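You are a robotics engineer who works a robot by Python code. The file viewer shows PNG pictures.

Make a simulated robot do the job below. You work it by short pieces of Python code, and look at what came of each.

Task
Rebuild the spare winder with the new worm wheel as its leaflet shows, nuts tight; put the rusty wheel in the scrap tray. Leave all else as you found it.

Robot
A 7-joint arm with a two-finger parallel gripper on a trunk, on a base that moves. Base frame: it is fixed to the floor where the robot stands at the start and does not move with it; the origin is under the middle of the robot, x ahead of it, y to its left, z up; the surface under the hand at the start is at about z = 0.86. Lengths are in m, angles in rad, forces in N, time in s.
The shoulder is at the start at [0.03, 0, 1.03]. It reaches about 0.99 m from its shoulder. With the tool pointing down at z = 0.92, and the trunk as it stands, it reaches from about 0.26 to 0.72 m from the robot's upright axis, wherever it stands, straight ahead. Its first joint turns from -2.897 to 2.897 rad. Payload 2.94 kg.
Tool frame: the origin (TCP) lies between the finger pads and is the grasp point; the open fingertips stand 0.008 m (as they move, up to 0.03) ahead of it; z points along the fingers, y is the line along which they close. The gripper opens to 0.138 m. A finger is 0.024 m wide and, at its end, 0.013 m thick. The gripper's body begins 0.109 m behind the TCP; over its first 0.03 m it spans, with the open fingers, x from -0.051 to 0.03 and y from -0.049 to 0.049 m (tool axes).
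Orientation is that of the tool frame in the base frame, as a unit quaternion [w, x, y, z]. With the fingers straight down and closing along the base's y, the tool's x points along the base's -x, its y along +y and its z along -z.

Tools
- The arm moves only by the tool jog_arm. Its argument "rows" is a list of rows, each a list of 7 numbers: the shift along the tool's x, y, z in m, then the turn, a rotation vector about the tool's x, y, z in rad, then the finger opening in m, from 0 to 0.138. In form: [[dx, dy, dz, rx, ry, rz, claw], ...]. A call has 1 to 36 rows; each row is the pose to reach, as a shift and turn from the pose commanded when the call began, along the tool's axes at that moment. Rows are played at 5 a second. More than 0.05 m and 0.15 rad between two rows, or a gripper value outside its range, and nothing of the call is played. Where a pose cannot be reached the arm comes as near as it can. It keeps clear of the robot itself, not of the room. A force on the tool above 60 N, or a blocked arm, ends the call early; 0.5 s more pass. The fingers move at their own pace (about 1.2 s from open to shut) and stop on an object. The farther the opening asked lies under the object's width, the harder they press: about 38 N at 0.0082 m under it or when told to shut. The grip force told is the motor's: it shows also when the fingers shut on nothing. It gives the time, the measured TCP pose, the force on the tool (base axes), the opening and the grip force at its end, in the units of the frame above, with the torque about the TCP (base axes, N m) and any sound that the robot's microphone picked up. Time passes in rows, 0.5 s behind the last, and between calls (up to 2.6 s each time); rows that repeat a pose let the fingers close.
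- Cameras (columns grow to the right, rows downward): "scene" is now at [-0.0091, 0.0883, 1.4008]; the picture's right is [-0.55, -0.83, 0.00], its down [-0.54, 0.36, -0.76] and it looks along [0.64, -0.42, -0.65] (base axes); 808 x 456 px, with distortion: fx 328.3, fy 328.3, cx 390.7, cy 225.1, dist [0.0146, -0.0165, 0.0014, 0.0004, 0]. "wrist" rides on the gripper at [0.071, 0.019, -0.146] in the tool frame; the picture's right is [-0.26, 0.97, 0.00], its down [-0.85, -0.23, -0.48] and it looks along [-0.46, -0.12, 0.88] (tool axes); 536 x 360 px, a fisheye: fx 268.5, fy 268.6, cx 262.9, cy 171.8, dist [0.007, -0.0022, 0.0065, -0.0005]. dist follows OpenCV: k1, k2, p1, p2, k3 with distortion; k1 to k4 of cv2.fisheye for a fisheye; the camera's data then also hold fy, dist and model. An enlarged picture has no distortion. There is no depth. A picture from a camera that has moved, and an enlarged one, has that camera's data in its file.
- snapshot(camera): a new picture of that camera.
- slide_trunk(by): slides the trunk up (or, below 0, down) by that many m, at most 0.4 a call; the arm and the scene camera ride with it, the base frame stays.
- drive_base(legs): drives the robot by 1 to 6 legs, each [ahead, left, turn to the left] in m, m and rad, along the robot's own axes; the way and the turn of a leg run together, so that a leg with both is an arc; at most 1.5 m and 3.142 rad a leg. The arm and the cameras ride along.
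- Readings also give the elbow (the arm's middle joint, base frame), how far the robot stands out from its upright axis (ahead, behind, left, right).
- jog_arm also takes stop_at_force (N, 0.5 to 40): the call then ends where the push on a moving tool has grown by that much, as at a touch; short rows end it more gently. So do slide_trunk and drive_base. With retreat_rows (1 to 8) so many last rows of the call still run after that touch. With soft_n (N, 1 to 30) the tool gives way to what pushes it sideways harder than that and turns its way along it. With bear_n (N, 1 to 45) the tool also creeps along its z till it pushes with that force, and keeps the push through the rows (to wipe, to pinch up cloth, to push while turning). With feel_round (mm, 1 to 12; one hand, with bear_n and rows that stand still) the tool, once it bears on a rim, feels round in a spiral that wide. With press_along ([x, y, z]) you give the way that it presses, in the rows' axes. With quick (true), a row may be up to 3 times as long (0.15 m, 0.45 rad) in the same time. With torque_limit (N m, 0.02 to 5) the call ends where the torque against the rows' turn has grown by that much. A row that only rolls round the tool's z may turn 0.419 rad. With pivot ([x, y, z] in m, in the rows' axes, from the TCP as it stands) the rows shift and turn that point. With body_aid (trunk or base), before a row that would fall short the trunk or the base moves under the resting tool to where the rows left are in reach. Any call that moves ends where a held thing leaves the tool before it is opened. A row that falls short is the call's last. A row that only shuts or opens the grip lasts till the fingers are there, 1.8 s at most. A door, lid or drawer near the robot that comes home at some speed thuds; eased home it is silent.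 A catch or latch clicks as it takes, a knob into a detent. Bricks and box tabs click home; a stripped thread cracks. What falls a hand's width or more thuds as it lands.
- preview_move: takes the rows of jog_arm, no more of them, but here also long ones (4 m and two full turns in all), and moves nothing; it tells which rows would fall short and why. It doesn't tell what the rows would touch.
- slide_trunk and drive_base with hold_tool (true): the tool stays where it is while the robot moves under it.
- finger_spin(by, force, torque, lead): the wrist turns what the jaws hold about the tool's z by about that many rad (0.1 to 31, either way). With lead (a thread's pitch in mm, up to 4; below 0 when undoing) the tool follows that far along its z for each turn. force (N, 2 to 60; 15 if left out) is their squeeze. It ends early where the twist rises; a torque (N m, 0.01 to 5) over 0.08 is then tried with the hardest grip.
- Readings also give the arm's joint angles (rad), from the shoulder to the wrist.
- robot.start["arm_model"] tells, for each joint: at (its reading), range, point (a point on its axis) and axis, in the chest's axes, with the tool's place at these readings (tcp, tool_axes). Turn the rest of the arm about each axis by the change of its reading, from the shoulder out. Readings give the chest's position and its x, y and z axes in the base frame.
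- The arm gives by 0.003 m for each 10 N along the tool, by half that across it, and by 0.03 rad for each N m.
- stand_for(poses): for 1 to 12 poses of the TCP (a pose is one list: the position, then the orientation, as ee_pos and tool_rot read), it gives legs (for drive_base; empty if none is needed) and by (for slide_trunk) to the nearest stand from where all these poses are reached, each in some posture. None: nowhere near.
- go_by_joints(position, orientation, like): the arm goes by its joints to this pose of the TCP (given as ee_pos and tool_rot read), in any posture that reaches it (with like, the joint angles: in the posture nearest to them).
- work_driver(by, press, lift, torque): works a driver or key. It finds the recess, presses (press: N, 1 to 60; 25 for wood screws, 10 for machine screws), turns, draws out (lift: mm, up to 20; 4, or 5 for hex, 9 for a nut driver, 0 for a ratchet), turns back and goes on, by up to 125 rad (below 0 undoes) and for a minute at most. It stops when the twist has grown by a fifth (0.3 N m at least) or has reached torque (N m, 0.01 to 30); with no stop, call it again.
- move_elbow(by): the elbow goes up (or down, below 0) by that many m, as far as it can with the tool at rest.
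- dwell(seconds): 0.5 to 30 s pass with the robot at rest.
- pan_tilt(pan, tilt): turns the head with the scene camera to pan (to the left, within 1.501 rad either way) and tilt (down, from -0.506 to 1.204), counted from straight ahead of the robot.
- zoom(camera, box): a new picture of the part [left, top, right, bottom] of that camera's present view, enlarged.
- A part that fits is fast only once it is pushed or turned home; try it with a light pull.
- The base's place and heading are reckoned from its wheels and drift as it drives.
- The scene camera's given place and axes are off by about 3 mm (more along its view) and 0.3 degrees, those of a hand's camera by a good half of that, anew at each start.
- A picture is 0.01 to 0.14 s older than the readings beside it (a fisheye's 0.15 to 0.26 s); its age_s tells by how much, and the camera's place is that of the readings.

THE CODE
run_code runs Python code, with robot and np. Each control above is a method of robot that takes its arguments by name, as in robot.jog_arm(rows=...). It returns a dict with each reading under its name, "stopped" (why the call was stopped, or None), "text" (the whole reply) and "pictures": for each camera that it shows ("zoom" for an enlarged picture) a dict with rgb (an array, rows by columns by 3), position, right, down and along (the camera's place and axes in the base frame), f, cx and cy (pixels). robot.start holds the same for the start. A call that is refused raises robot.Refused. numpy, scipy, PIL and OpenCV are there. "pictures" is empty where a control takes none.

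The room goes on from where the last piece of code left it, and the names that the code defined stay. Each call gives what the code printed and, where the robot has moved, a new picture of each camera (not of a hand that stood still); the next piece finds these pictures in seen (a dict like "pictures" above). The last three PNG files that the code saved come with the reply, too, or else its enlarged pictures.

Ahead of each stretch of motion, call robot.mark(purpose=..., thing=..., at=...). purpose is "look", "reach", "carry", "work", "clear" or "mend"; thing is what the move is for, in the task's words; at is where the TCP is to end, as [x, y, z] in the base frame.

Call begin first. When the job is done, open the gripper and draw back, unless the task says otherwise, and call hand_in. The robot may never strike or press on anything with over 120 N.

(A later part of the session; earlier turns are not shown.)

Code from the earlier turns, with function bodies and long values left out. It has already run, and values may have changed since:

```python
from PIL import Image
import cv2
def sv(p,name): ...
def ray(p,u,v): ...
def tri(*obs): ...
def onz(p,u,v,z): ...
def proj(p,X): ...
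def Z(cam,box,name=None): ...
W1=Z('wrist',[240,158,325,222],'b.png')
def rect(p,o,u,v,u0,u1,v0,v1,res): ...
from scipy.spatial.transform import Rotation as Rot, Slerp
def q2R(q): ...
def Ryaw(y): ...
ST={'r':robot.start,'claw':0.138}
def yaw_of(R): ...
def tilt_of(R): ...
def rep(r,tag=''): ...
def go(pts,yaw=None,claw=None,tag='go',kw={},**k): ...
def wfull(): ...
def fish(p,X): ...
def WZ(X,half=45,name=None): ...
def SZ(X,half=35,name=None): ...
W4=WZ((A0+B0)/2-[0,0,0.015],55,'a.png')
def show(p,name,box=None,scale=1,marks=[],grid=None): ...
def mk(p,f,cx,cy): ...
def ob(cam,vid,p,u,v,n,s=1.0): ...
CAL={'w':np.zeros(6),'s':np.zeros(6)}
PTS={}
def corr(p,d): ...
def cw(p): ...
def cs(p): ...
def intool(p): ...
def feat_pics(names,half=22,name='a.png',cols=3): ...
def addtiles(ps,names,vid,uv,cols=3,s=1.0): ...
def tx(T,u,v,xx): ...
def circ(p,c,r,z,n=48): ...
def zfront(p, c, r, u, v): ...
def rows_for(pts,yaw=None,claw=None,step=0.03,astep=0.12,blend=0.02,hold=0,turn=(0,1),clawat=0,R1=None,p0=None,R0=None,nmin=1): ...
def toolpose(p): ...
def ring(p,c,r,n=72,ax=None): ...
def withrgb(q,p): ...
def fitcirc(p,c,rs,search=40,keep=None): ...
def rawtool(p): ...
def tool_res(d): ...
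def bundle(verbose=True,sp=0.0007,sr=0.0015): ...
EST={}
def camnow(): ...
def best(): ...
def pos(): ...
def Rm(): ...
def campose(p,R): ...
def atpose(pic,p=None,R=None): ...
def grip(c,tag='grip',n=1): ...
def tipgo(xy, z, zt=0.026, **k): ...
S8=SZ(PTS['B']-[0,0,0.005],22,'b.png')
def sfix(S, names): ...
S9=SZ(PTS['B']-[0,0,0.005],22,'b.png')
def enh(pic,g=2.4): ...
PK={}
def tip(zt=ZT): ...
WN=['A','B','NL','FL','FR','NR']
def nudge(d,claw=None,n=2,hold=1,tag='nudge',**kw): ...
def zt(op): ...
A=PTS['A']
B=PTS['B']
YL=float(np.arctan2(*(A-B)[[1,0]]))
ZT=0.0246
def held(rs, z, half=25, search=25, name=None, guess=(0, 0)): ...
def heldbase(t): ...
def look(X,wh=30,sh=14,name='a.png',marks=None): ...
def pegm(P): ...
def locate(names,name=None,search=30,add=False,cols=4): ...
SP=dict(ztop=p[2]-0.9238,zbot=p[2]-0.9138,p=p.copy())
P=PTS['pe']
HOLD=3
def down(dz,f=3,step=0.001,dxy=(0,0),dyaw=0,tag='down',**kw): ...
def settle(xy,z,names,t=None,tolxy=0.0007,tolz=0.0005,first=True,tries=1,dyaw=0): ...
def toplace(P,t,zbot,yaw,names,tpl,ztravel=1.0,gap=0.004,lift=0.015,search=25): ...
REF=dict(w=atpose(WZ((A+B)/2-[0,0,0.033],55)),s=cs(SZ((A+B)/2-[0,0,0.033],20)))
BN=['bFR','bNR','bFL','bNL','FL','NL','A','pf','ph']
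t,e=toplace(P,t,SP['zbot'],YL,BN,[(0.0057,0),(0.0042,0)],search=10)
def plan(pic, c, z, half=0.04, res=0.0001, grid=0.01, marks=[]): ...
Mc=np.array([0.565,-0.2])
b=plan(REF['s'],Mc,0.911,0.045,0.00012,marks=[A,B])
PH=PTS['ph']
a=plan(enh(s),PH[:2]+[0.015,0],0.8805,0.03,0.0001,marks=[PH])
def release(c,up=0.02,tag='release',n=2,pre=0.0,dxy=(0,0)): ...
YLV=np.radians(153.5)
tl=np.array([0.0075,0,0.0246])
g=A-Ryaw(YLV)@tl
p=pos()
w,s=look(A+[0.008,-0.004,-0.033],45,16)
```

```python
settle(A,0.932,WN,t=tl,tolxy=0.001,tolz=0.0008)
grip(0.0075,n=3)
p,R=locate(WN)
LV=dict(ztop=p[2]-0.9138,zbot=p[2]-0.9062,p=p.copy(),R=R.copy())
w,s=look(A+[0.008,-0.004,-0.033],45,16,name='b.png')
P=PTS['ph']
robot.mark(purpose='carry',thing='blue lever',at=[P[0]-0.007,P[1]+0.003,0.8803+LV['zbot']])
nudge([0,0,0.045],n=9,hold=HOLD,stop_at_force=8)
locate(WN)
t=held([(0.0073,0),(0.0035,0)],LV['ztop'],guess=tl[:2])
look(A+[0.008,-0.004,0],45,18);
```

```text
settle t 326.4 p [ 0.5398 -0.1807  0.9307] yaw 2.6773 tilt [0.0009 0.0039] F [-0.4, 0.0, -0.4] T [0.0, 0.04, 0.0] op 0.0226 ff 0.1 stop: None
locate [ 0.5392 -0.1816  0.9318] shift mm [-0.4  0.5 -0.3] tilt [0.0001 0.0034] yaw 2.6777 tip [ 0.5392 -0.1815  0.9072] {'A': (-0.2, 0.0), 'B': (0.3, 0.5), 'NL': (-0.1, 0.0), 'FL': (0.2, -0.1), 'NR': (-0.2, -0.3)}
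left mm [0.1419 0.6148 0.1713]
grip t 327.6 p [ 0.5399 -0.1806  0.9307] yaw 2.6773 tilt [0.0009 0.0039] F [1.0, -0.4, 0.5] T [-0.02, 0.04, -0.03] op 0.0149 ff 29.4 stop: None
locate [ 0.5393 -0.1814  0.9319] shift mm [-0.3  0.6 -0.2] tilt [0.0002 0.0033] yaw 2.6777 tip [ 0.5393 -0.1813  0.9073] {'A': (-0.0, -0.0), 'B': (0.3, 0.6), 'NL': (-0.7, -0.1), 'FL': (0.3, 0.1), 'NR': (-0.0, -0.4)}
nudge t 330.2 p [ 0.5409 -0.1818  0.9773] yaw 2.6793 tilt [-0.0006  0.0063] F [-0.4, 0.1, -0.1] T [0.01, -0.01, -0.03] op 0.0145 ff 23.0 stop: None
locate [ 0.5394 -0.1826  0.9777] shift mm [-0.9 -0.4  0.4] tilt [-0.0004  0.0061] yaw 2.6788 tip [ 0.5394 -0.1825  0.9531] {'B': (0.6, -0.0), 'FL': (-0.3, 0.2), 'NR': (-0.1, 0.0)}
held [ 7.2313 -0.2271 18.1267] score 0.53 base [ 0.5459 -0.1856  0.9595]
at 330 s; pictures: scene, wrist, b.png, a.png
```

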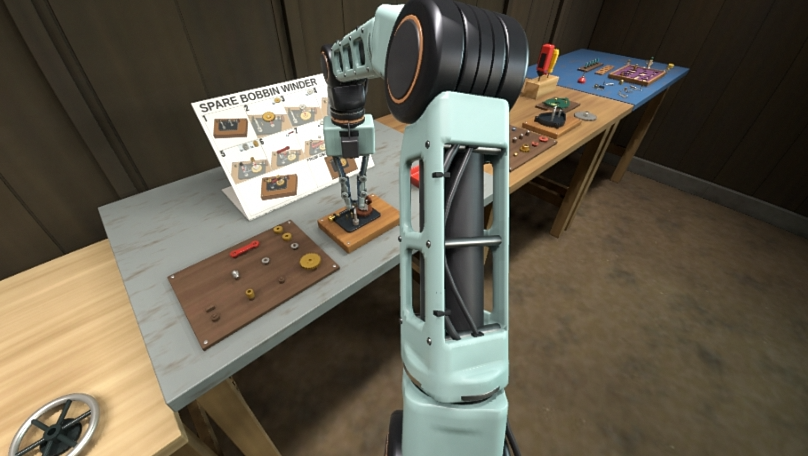

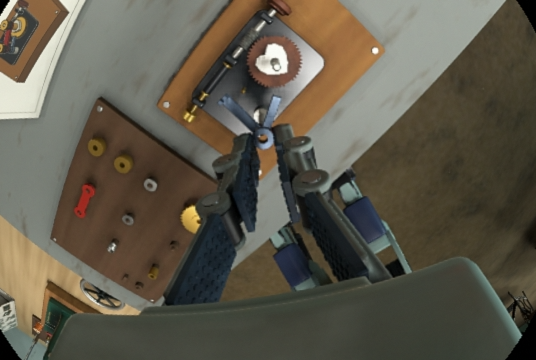

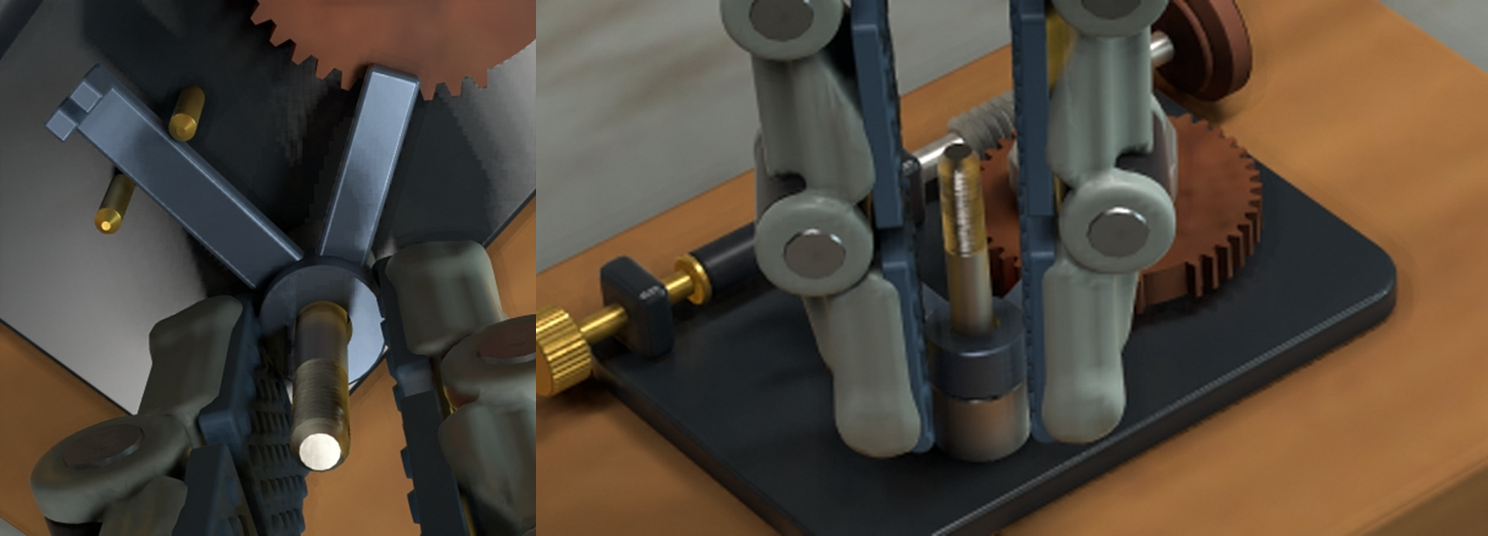

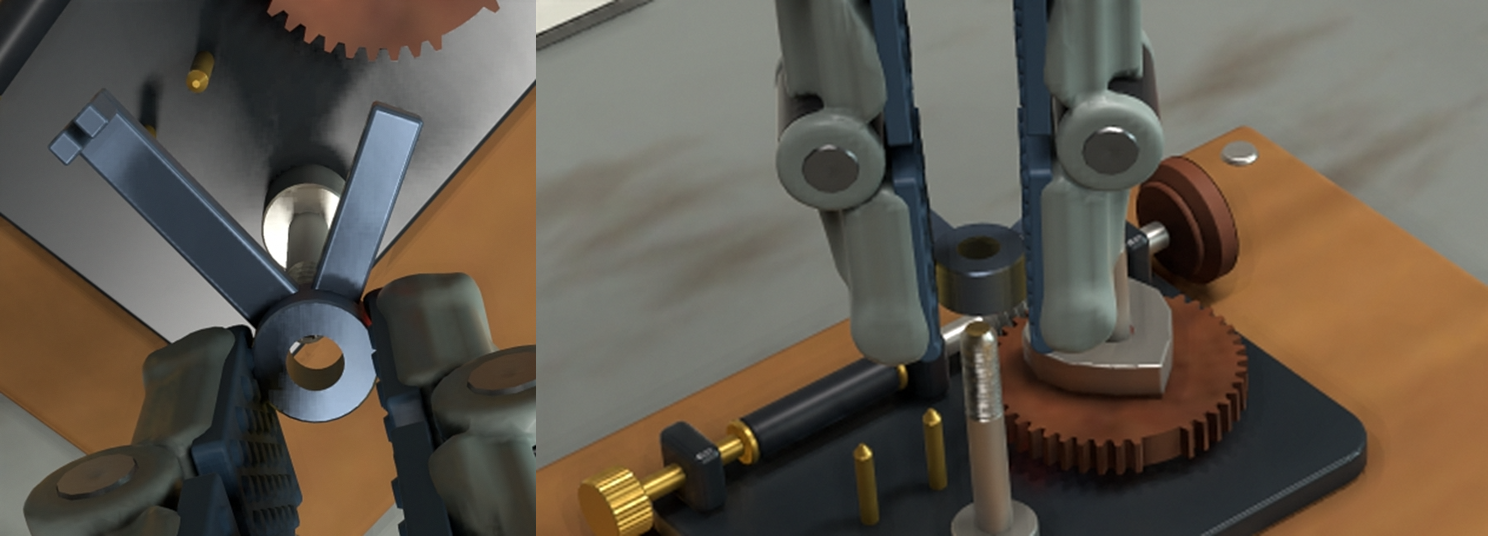

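```python
BN=['bFR','bNR','bFL','bNL','FL','NL','A','pf']
t,e=toplace(P,t,LV['zbot'],2.775,BN,[(0.0073,0),(0.0035,0)],search=12,ztravel=0.995)
w,s=look(P+[0.012,0,0],40,16,marks=pegm(P))
Image.fromarray(plan(w,P[:2]+[0.012,-0.005],heldbase(t)[2]-0.0043,0.03,0.0001,marks=[P,heldbase(t)])).save('b.png')
```

```text
go t 335.3 p [0.4626 0.1618 0.9148] yaw 2.7797 tilt [ 0.002  -0.0004] F [0.4, -0.9, -0.2] T [0.02, 0.01, -0.01] op 0.0145 ff 22.9 stop: None
locate [0.4621 0.16   0.9136] shift mm [ 0.  -0.4 -0.3] tilt [0.0003 0.0001] yaw 2.7788 tip [0.4622 0.16   0.889 ] {'bFL': (0.5, 0.1), 'bNL': (-0.6, 0.7), 'pf': (-0.0, -0.7)}
held [ 7.1715 -0.2569 18.1267] score 0.60 base [0.4689 0.1577 0.8955]
to target mm [ 0.2399  0.1521 -2.7373]
at 335 s; pictures: scene, wrist, a.png, b.png
```

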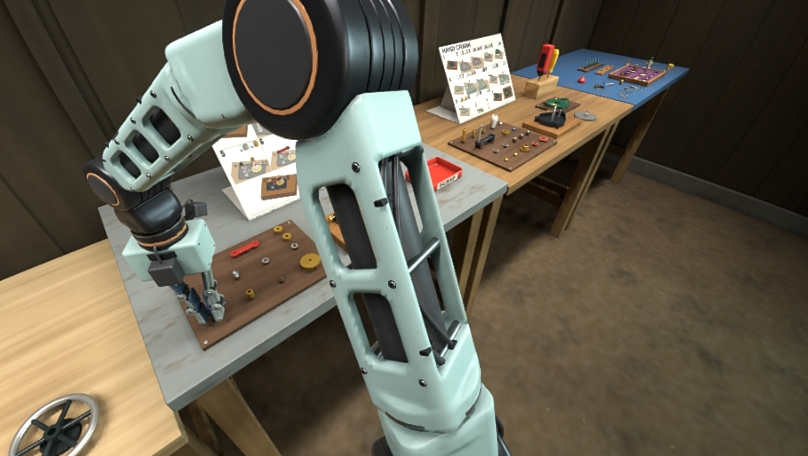

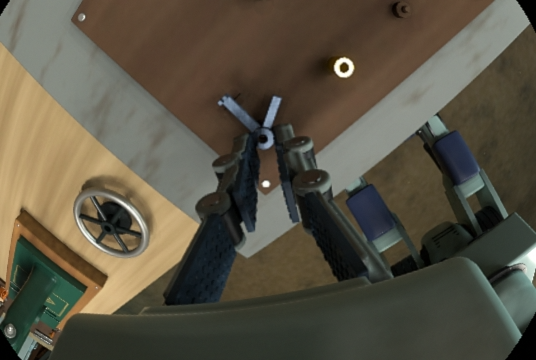

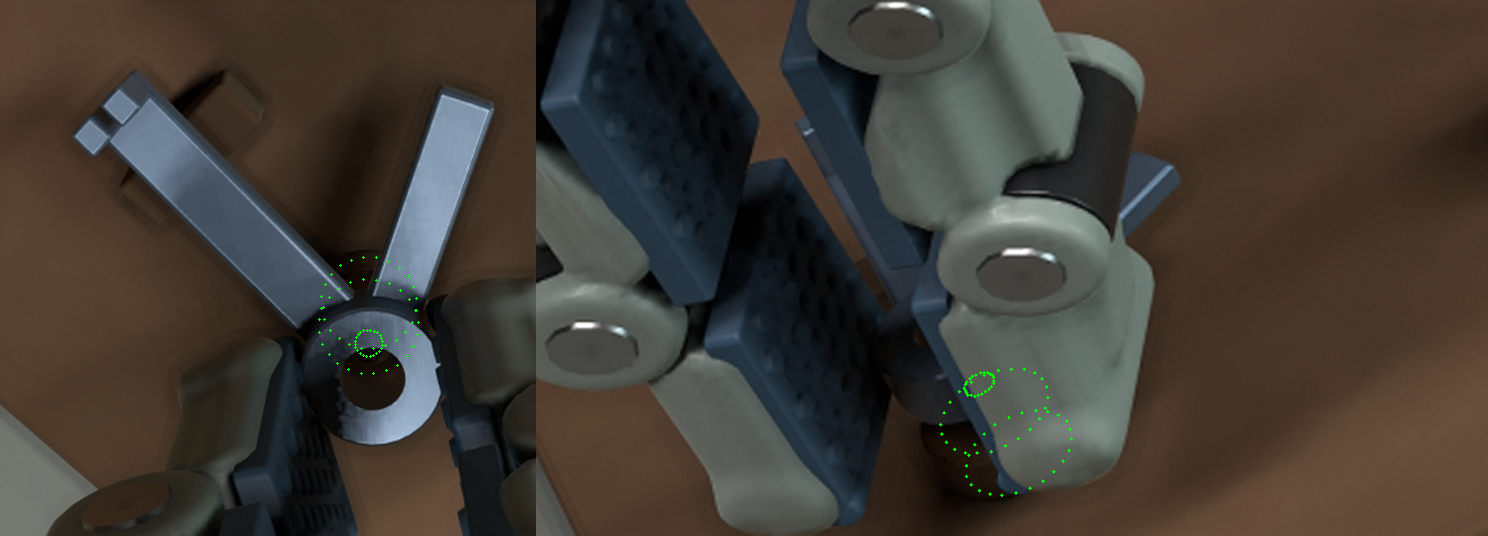

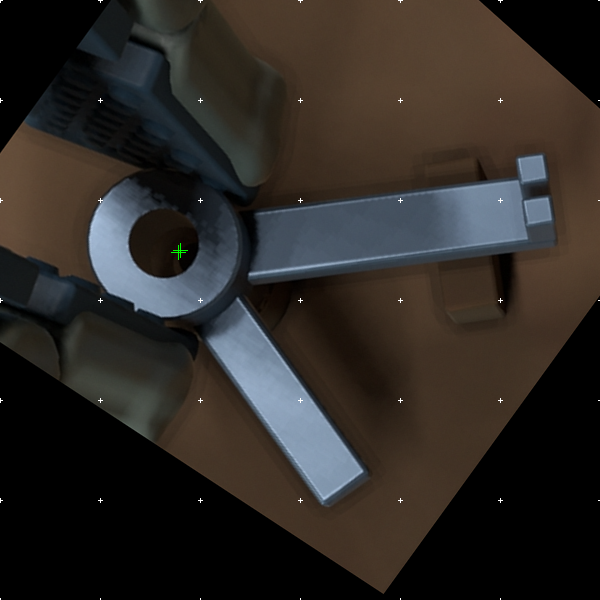

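```python
down(-e[2]+0.0047,f=4,step=0.0012,dxy=e[:2])
locate(BN);print('bottom',heldbase(np.r_[t[:2],LV['zbot']]),'peg',P)
LV['peg_p'],LV['peg_R'],LV['t']=pos(),Rm(),t
look(P+[0.012,0,0],40,16);
```

```text
down t 337.5 p [0.4631 0.1593 0.9072] yaw 2.7797 tilt [ 0.0039 -0.0007] F [-0.4, 0.5, 0.1] T [-0.03, 0.0, 0.01] op 0.0145 ff 23.0 stop: stopped in row 8: the force on the tool changed by as much as was asked; the commanded pose now lies on the row's line, as far along as the tool got
locate [0.4624 0.16   0.9067] shift mm [-0.3  0.3 -0.8] tilt [0.0006 0.0002] yaw 2.7786 tip [0.4624 0.16   0.8821] {'bFL': (0.5, -0.1), 'bNL': (-0.5, 0.6), 'pf': (-0.2, -0.2)}
bottom [0.4692 0.1577 0.881 ] peg [0.4692 0.1578 0.8852]
at 337 s; pictures: scene, wrist, a.png
```

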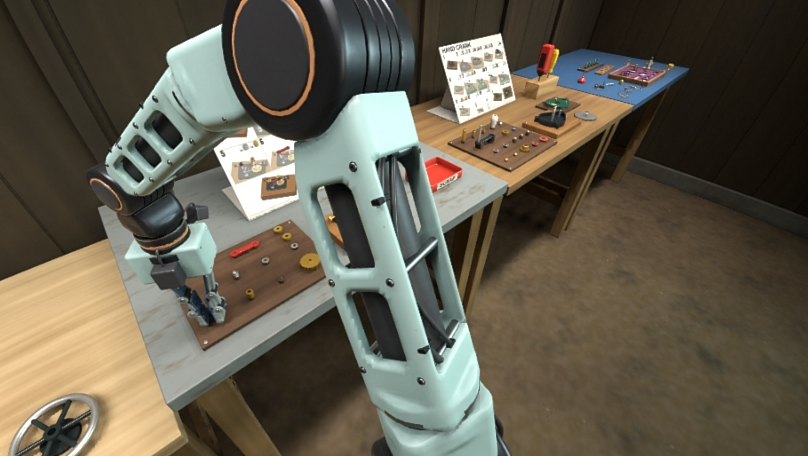

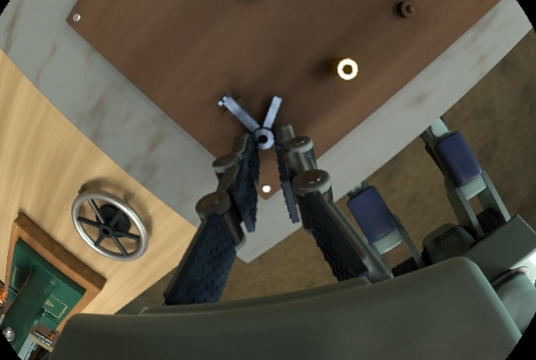

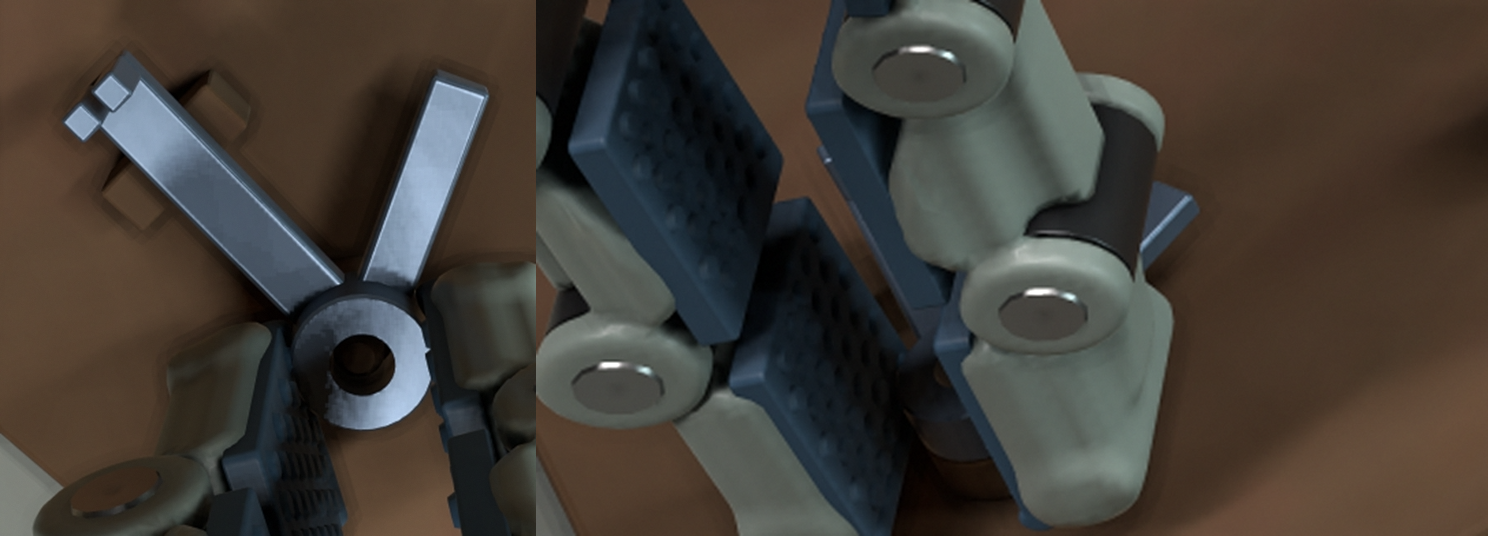

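```python
robot.mark(purpose='clear',thing='blue lever',at=list(pos()+[0,0,0.025]))
release(0.024,0.025,pre=0.0003)
YC=0.13;tc=np.array([0.003,0,0.0252])   # the stud stands 3 mm on the camera's side of the pads' middle
g=B-Ryaw(YC)@tc
robot.mark(purpose='reach',thing='heart cam',at=[g[0],g[1],0.932])
p=pos()
go([[p[0],p[1],1.0],[g[0],g[1],1.0],[g[0],g[1],0.952]],yaw=YC,claw=0.033,clawat=0.3,turn=(0.04,0.88),hold=HOLD,astep=0.14)
locate(WN)
w,s=look(B-[0,0,0.04],65,20)
Wc=w
Image.fromarray(plan(w,B[:2]+[0.005,0.005],0.9046,0.05,0.0001,marks=[A,B])).save('b.png')
```

```text
release t 339.1 p [0.4638 0.1614 0.9324] yaw 2.7797 tilt [ 0.002  -0.0004] F [1.1, 0.5, -0.3] T [-0.02, 0.03, 0.02] op 0.0234 ff 0.0 stop: None
go t 345.8 p [ 0.5775 -0.2214  0.9536] yaw 0.1321 tilt [0.0036 0.0062] F [0.5, -0.1, 0.0] T [0.0, 0.03, 0.0] op 0.0322 ff 0.2 stop: None
locate [ 0.5768 -0.2219  0.953 ] shift mm [-0.6 -0.5 -0. ] tilt [0.0036 0.0048] yaw 0.1330 tip [ 0.5769 -0.2218  0.9284] {'A': (-0.1, -0.7), 'NL': (-0.2, 0.3), 'FL': (0.4, 0.2), 'NR': (-0.2, -0.1)}
at 346 s; pictures: scene, wrist, a.png, b.png
```

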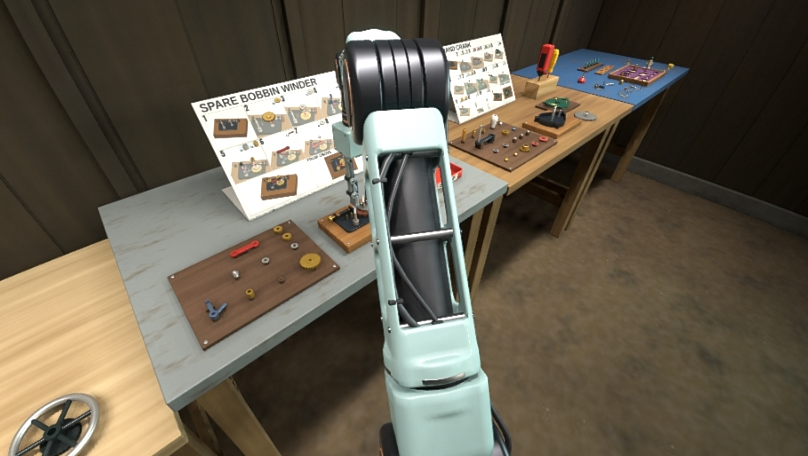

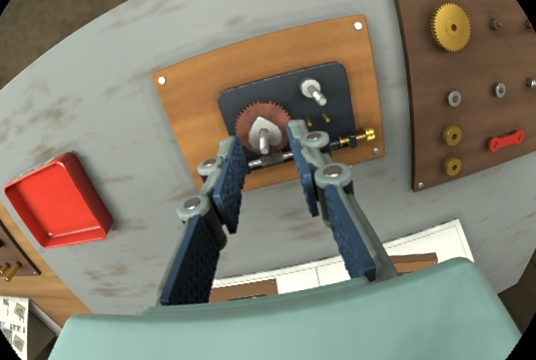

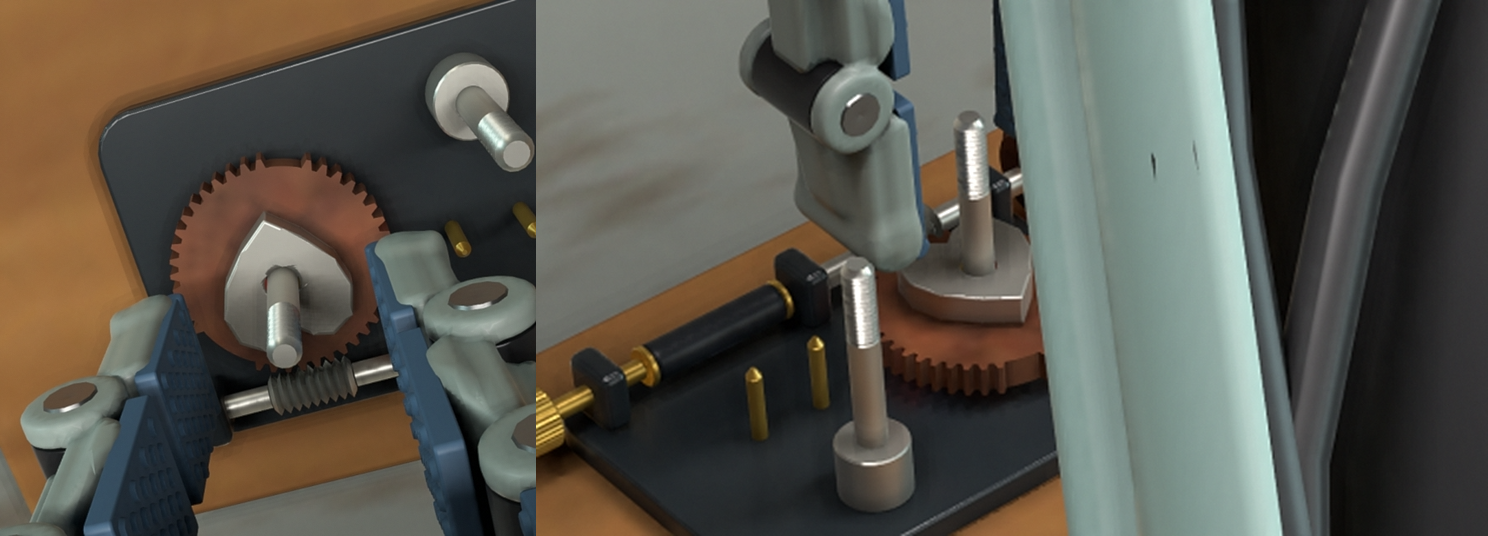

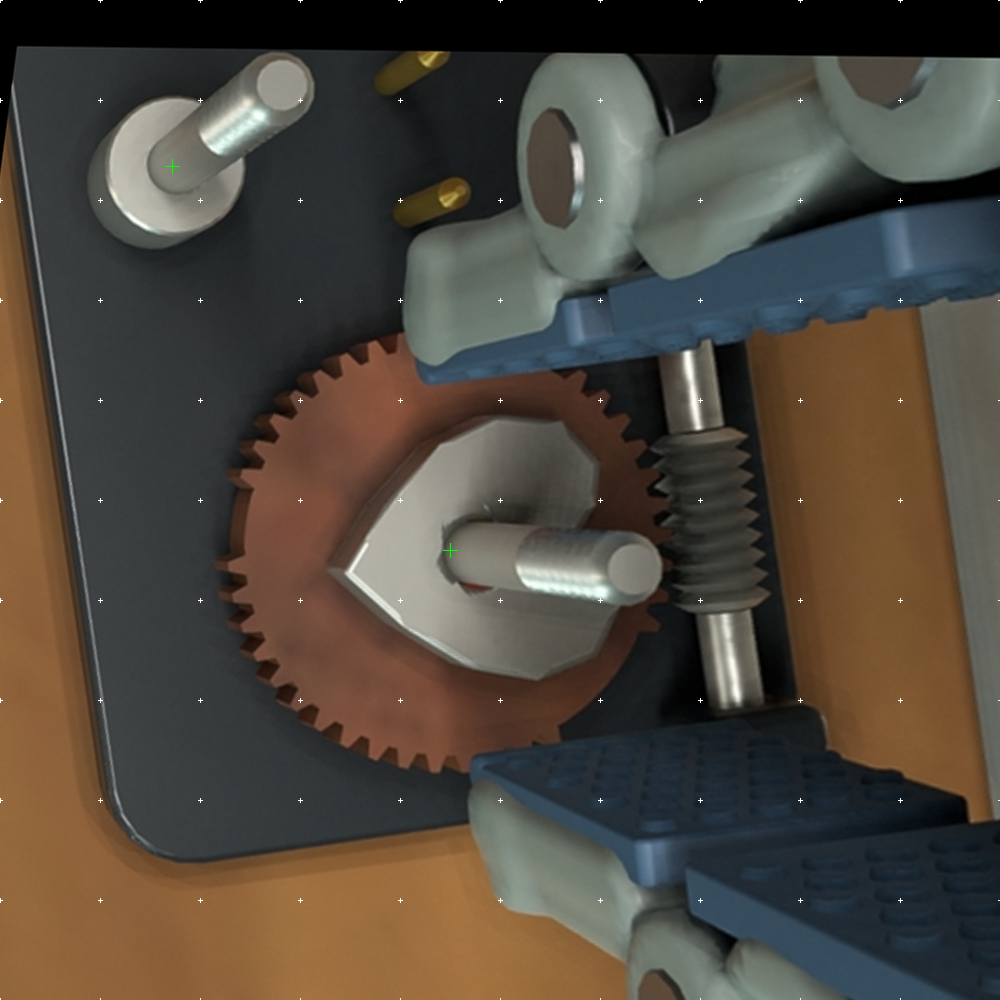

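```python
settle(B,0.9322,WN,t=tc,tolxy=0.001,tolz=0.0007)
grip(0.019,n=3)
p,R=locate(WN)
CM=dict(ztop=p[2]-0.9115,zbot=p[2]-0.9052,p=p.copy(),R=R.copy())
w,s=look(B-[0,0,0.035],40,16,name='b.png')
P=PTS['pf']
robot.mark(purpose='carry',thing='heart cam',at=[P[0]+0.003,P[1],0.8803+CM['zbot']])
nudge([0,0,0.046],n=9,hold=HOLD,stop_at_force=8)
locate(WN)
t=held([(0.0036,0)],CM['ztop'],guess=tc[:2],search=15)
w,s=look(B+[0,0,0.005],40,18,marks=lambda q:[ring(q,heldbase(t),0.0036,24)]);
```

```text
settle t 347.5 p [ 0.5772 -0.2229  0.9314] yaw 0.1321 tilt [0.0036 0.0062] F [-1.0, 0.1, -0.7] T [0.0, -0.01, 0.0] op 0.0322 ff 0.1 stop: None
locate [ 0.5765 -0.2228  0.9313] shift mm [ 0.1  0.3 -0.3] tilt [0.0047 0.0054] yaw 0.1330 tip [ 0.5766 -0.2226  0.9067] {'A': (0.5, -0.5), 'NL': (-0.4, 0.1), 'FL': (0.2, 0.0), 'NR': (-0.0, 0.3)}
settle t 348.6 p [ 0.5769 -0.2209  0.9334] yaw 0.1321 tilt [0.0036 0.0062] F [0.1, -0.5, 0.0] T [-0.05, 0.02, -0.01] op 0.0322 ff 0.0 stop: None
locate [ 0.577  -0.2218  0.9324] shift mm [-0.3 -0.2 -0.5] tilt [0.0044 0.0052] yaw 0.1333 tip [ 0.5771 -0.2216  0.9078] {'A': (0.2, -0.4), 'NL': (-0.4, 0.2), 'FL': (0.1, 0.1), 'NR': (0.0, -0.1)}
left mm [-0.3627 -0.5337 -0.1645]
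grip t 349.8 p [ 0.5769 -0.221   0.9335] yaw 0.1321 tilt [0.0036 0.0062] F [0.9, -0.3, 1.7] T [0.01, 0.01, 0.0] op 0.026 ff 22.7 stop: None
locate [ 0.5771 -0.2218  0.9324] shift mm [-0.2 -0.2 -0.5] tilt [0.0047 0.0052] yaw 0.1333 tip [ 0.5772 -0.2217  0.9078] {'A': (0.3, -0.6), 'NL': (-0.4, 0.2), 'FL': (0.1, 0.2), 'NR': (-0.0, -0.0)}
nudge t 352.4 p [ 0.5767 -0.2207  0.9784] yaw 0.1321 tilt [0.0036 0.0062] F [0.6, 0.2, -0.7] T [0.03, 0.02, -0.02] op 0.026 ff 22.5 stop: None
locate [ 0.5768 -0.2217  0.9779] shift mm [-0.  -0.2 -0.5] tilt [0.0042 0.0045] yaw 0.1330 tip [ 0.5769 -0.2216  0.9533] {'A': (-0.1, -0.8), 'NL': (-0.5, 0.5), 'FL': (0.5, 0.2), 'NR': (0.0, -0.0)}
held [ 3.6097 -0.288  20.9267] score 0.44 base [ 0.5733 -0.2224  0.957 ]
at 352 s; pictures: scene, wrist, b.png, a.png
```

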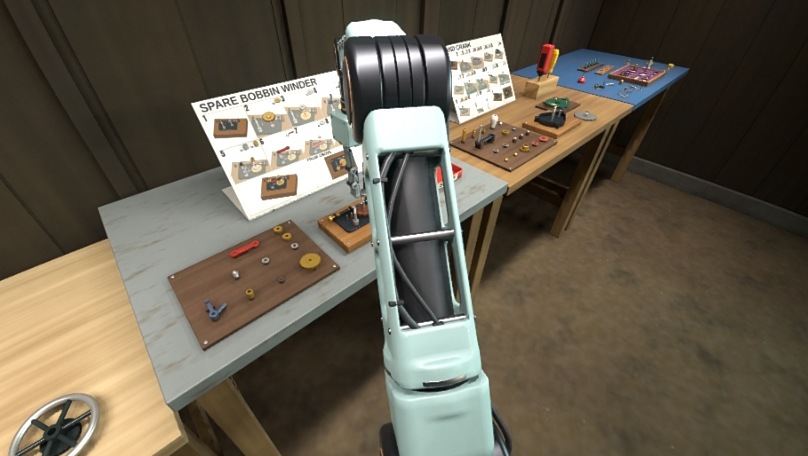

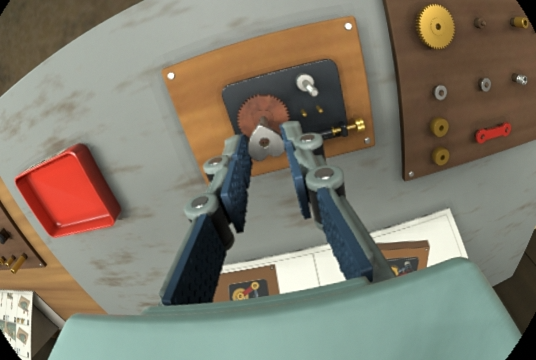

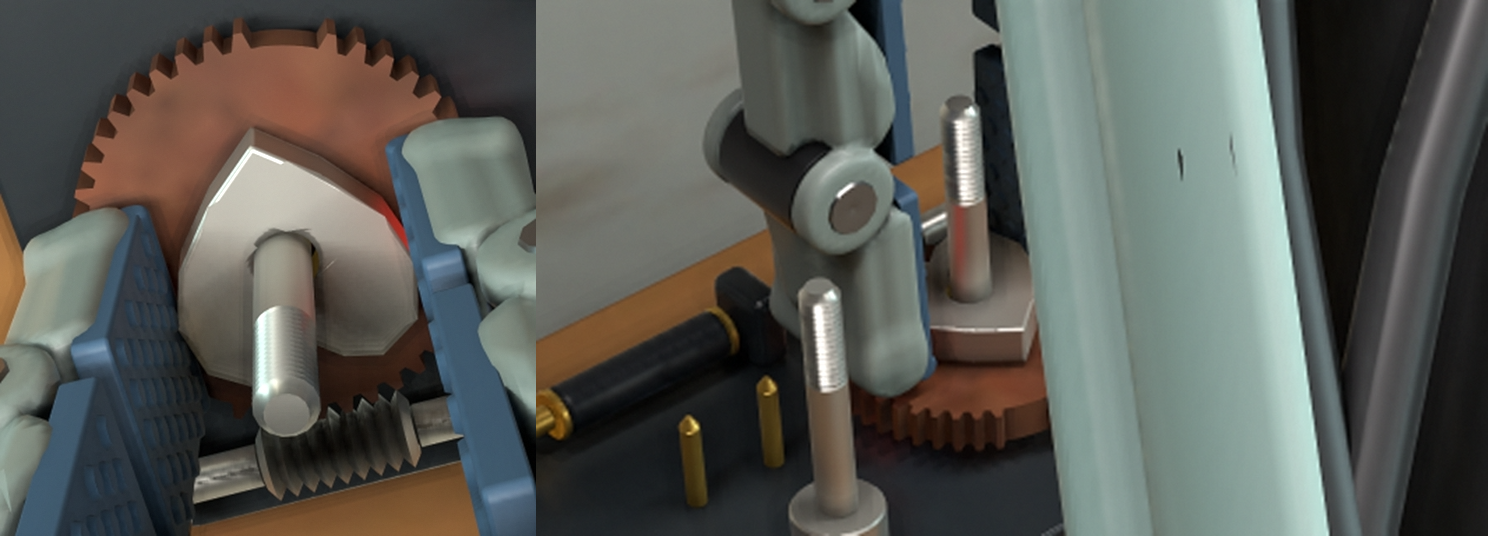

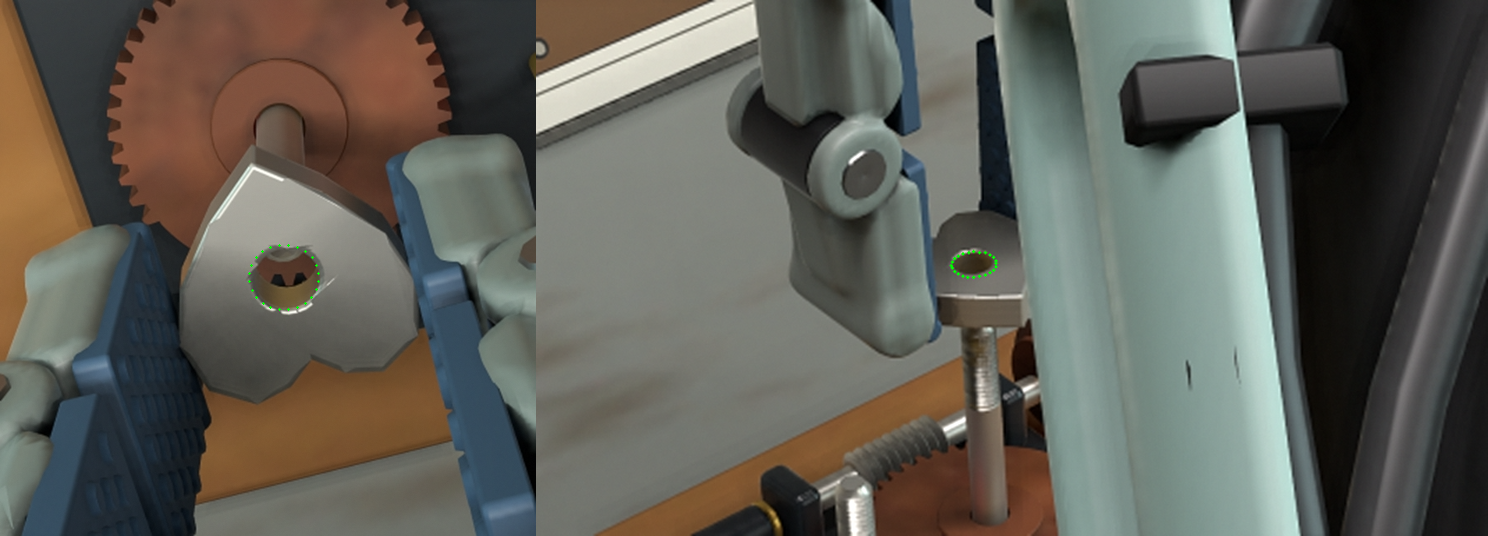

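```python
BN=['bFR','bNR','bFL','bNL','FL','NL','A']
t,e=toplace(P,t,CM['zbot'],YC,BN,[(0.0036,0)],search=10,ztravel=0.995)
assert np.linalg.norm(e[:2])<0.004 and e[2]<-0.0015
down(-e[2]+0.0047,f=4,step=0.0012,dxy=e[:2])
locate(BN);print('bottom',heldbase(np.r_[t[:2],CM['zbot']]),'peg',P)
CM['peg_p'],CM['peg_R'],CM['t']=pos(),Rm(),t
look(P,35,16);
```

```text
go t 356.5 p [0.4937 0.0261 0.9169] yaw 0.1321 tilt [ 0.0024 -0.0059] F [-0.5, 0.4, -1.1] T [0.01, -0.02, -0.03] op 0.026 ff 22.7 stop: None
locate [0.4921 0.0246 0.9158] shift mm [-0.8 -0.7 -0.3] tilt [ 0.0006 -0.0055] yaw 0.1315 tip [0.4921 0.0244 0.8912] {'bNR': (0.0, 1.6), 'bFL': (0.6, -0.6), 'bNL': (-0.2, 0.2), 'FL': (-0.5, -0.1), 'NL': (0.0, -0.7)}
held [ 3.5619 -0.3148 20.9269] score 0.52 base [0.4886 0.0237 0.8949]
to target mm [-0.2527  0.6839 -3.2315]
down t 358.7 p [0.4939 0.0254 0.9088] yaw 0.1321 tilt [ 0.0004 -0.006 ] F [-0.6, -1.0, 1.4] T [-0.04, 0.02, 0.01] op 0.026 ff 22.4 stop: None
locate [0.4925 0.0251 0.9083] shift mm [-0.9 -1.2 -0.9] tilt [ 0.0002 -0.0061] yaw 0.1318 tip [0.4925 0.025  0.8837] {'bNR': (0.0, 1.6), 'bFL': (-0.1, -0.3), 'bNL': (0.1, -0.3), 'FL': (-0.4, -0.3), 'NL': (0.1, -0.3)}
bottom [0.489  0.0242 0.8811] peg [0.4884 0.0243 0.8854]
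at 359 s; pictures: scene, wrist, a.png
```

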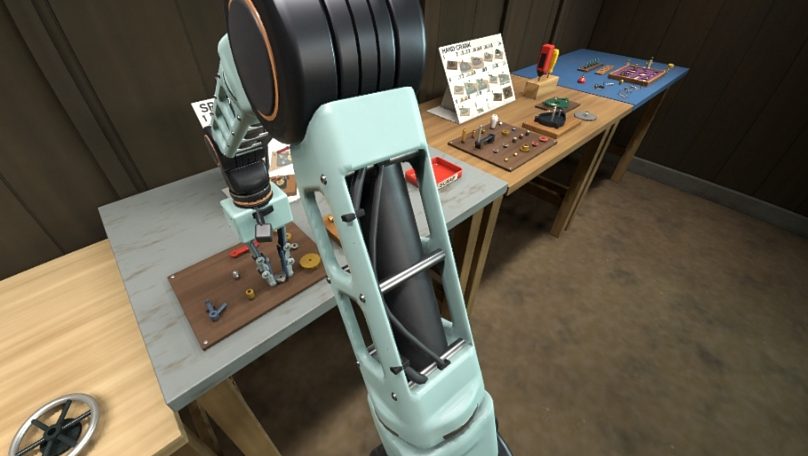

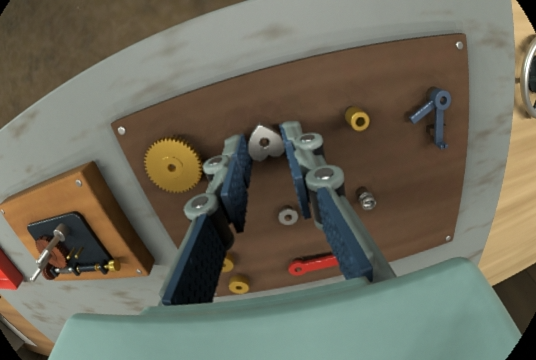

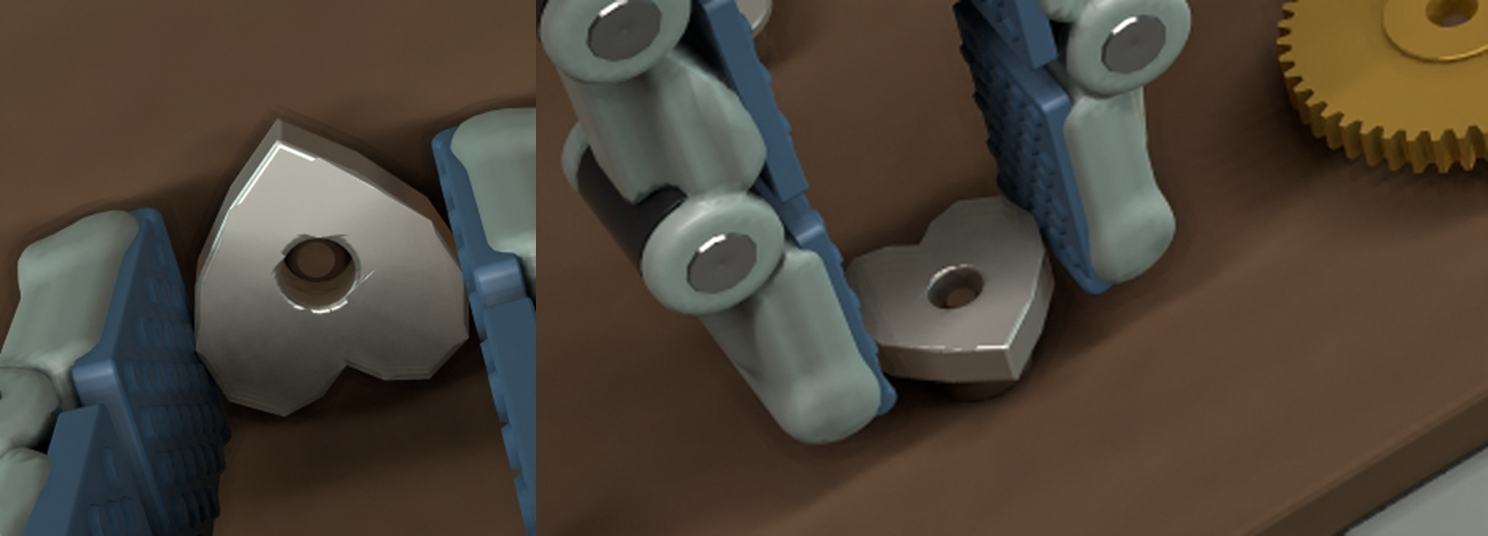

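```python
q=sfix(S8,['A','NR'])
p8=np.array([0.5735,-0.2228,0.9641]);R8=Rot.from_rotvec([0.0114,-0.0064,0]).as_matrix()@Ryaw(2.5305);print(tilt_of(R8))
def side(q,p,R,x,res=0.0001):
    im=rect(q,p+R@[x,0,0],R[:,1],-R[:,2],-0.05,0.05,-0.03,0.035,res).copy()
    for y in np.arange(-0.05,0.0501,0.005):
        for z in np.arange(-0.03,0.0351,0.005):
            cv2.drawMarker(im,(int(round((y+0.05)/res)),int(round((0.035-z)/res))),(0,255,0) if abs(y)>1e-6 and abs(z)>1e-6 else (255,0,0),cv2.MARKER_CROSS,5,1)
    return im
Image.fromarray(side(q,p8,R8,-0.0135)).save('a.png')
# plan views in the winder's own axes (image right = away from the robot)
ang=float(np.arctan2(*(PTS['FL']-PTS['NL']+PTS['FR']-PTS['NR'])[[1,0]]));print(np.degrees(ang))
VV=np.array([np.cos(ang),np.sin(ang),0]);UU=np.array([-np.sin(ang),np.cos(ang),0])
def wplan(pic,z,res=0.00014):
    im=rect(pic,np.r_[B[:2],z],VV,UU,-0.04,0.045,-0.055,0.06,res).copy()
    for v in np.arange(-0.04,0.0451,0.005):
        for u in np.arange(-0.055,0.0601,0.005):
            cv2.drawMarker(im,(int(round((v+0.04)/res)),int(round((0.06-u)/res))),(0,255,0) if abs(v)>1e-6 and abs(u)>1e-6 else (255,0,0),cv2.MARKER_CROSS,3,1)
    return im
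def fixv(pic,vid): return withrgb(corr(pic,CAL['w']+CAL['dv'][('w',vid)]),pic)
Image.fromarray(np.hstack([wplan(fixv(W4,1),0.901),wplan(fixv(W1,0),0.901),wplan(REF['w'],0.901)])).save('b.png')
print('A',(A-B)@VV,(A-B)@UU)
```

```text
A [-0.3  -1.55] 0.32
NR [-0.7 -2.3] 0.43
[0.0064 0.0114]
8.304349557124596
A -0.021923984668400783 0.04196515459548676
at 359 s; pictures: a.png, b.png
```

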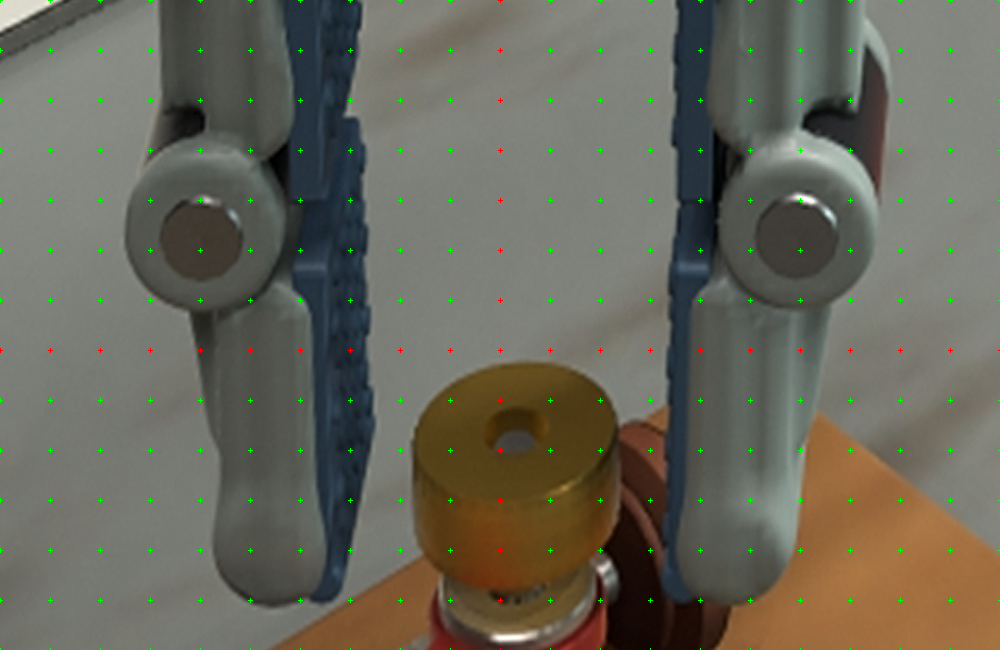

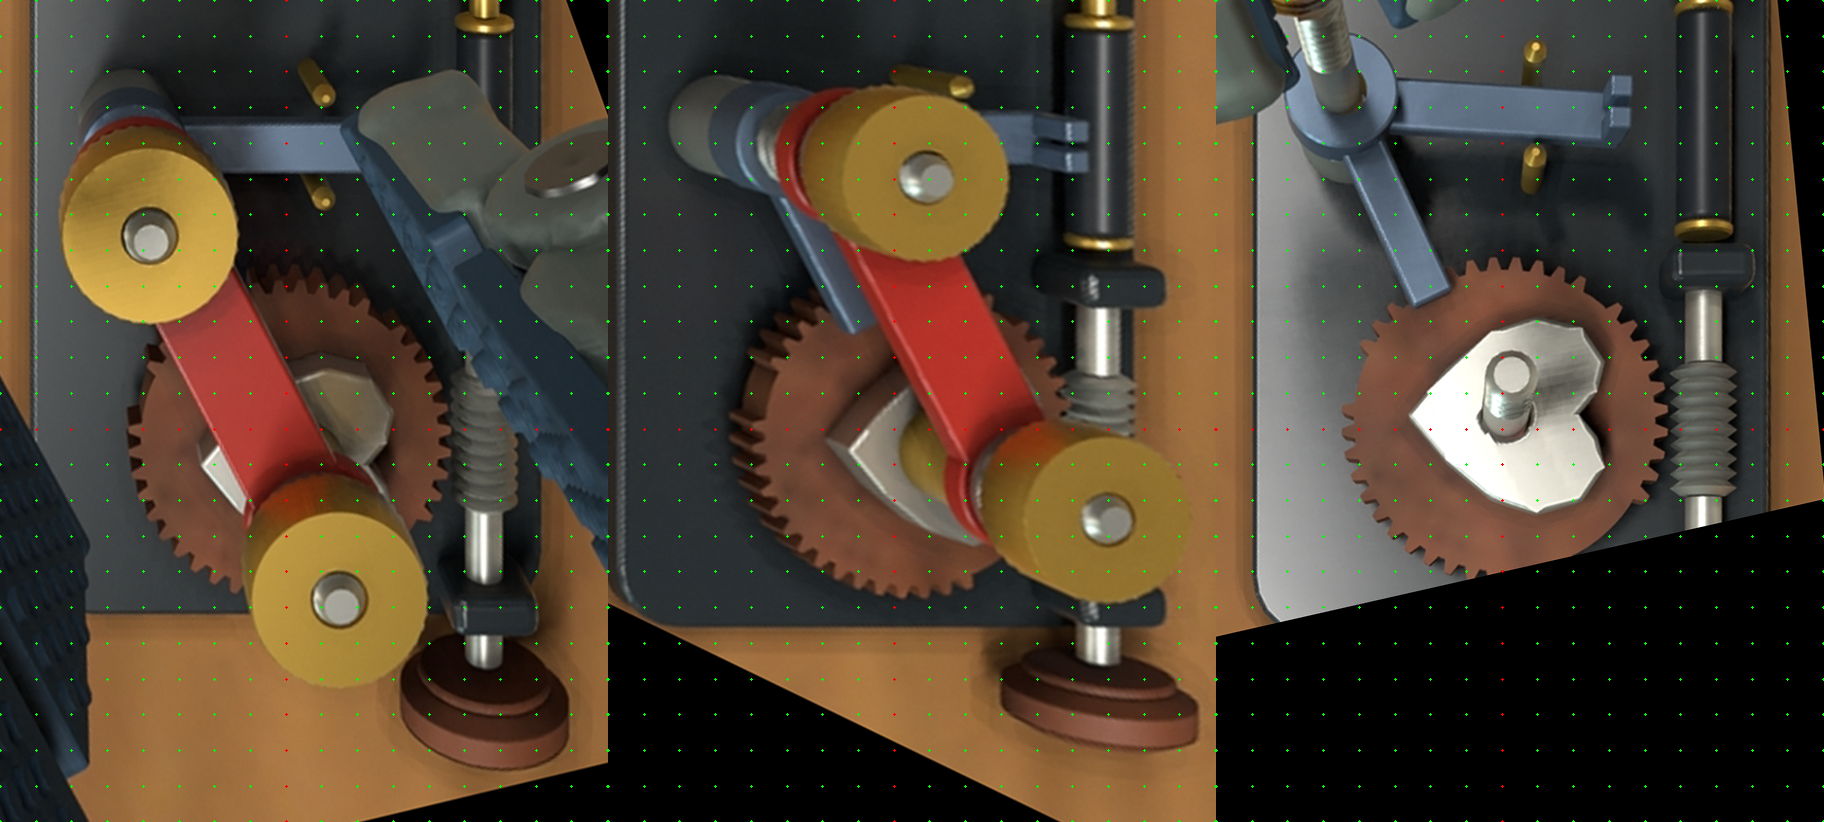

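```python
NW=PTS['NW'];print(NW)
w=atpose(WZ(NW,36));s=cs(SZ(NW,14))
mk1=lambda q:[ring(q,[NW[0],NW[1],z],r,48) for r,z in [(0.0221,0.8887),(0.0221,0.8827),(0.009,NW[2])]]
a=show(w,None,None,1,mk1(w));b=show(s,None,None,1,mk1(s));b=cv2.resize(b,None,fx=536/455,fy=536/455)[:536]
Image.fromarray(np.hstack([a,b])).save('a.png')
w=atpose(WZ(B+[0.01,0.01,-0.04],28))
def W3d(v,u,z): return np.r_[(B+VV*v+UU*u)[:2],z]
def box(q,v0,v1,u0,u1,z): return np.array([proj(q,W3d(v,u,z)) for v,u in [(v0+(v1-v0)*t,uu) for t in np.linspace(0,1,6) for uu in (u0,u1)]+[(vv,u0+(u1-u0)*t) for t in np.linspace(0,1,4) for vv in (v0,v1)]])
def disc(q,u,r,z=0.9025): return np.array([proj(q,W3d(0.027+r*np.cos(a),u,z+r*np.sin(a))) for a in np.linspace(0,6.28,30)])
def mk2(q): return [ring(q,[B[0],B[1],0.905],0.0221,48),ring(q,W3d(0.00425,0.03465,0.9115),0.0005,8),box(q,0.0215,0.0325,-0.0245,-0.0185,0.909),box(q,0.0215,0.0325,0.0185,0.0245,0.909),disc(q,-0.0315,0.009),disc(q,-0.0335,0.012)]
Image.fromarray(show(w,None,None,2,mk2(w))).save('b.png')
q=REF['s'];q2=sfix(S9,['A']);q3=fixv(W4,1)
Image.fromarray(np.hstack([show(q2,None,[230,180,600,455],2.4,mk2(q2))[:660],show(q3,None,[200,206,536,536],2,mk2(q3))[:660]])).save('c.png')
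```

```text
[ 0.4987 -0.0449  0.8893]
A [ 0.  -1.7] 0.32
at 359 s; pictures: a.png, b.png, c.png
```

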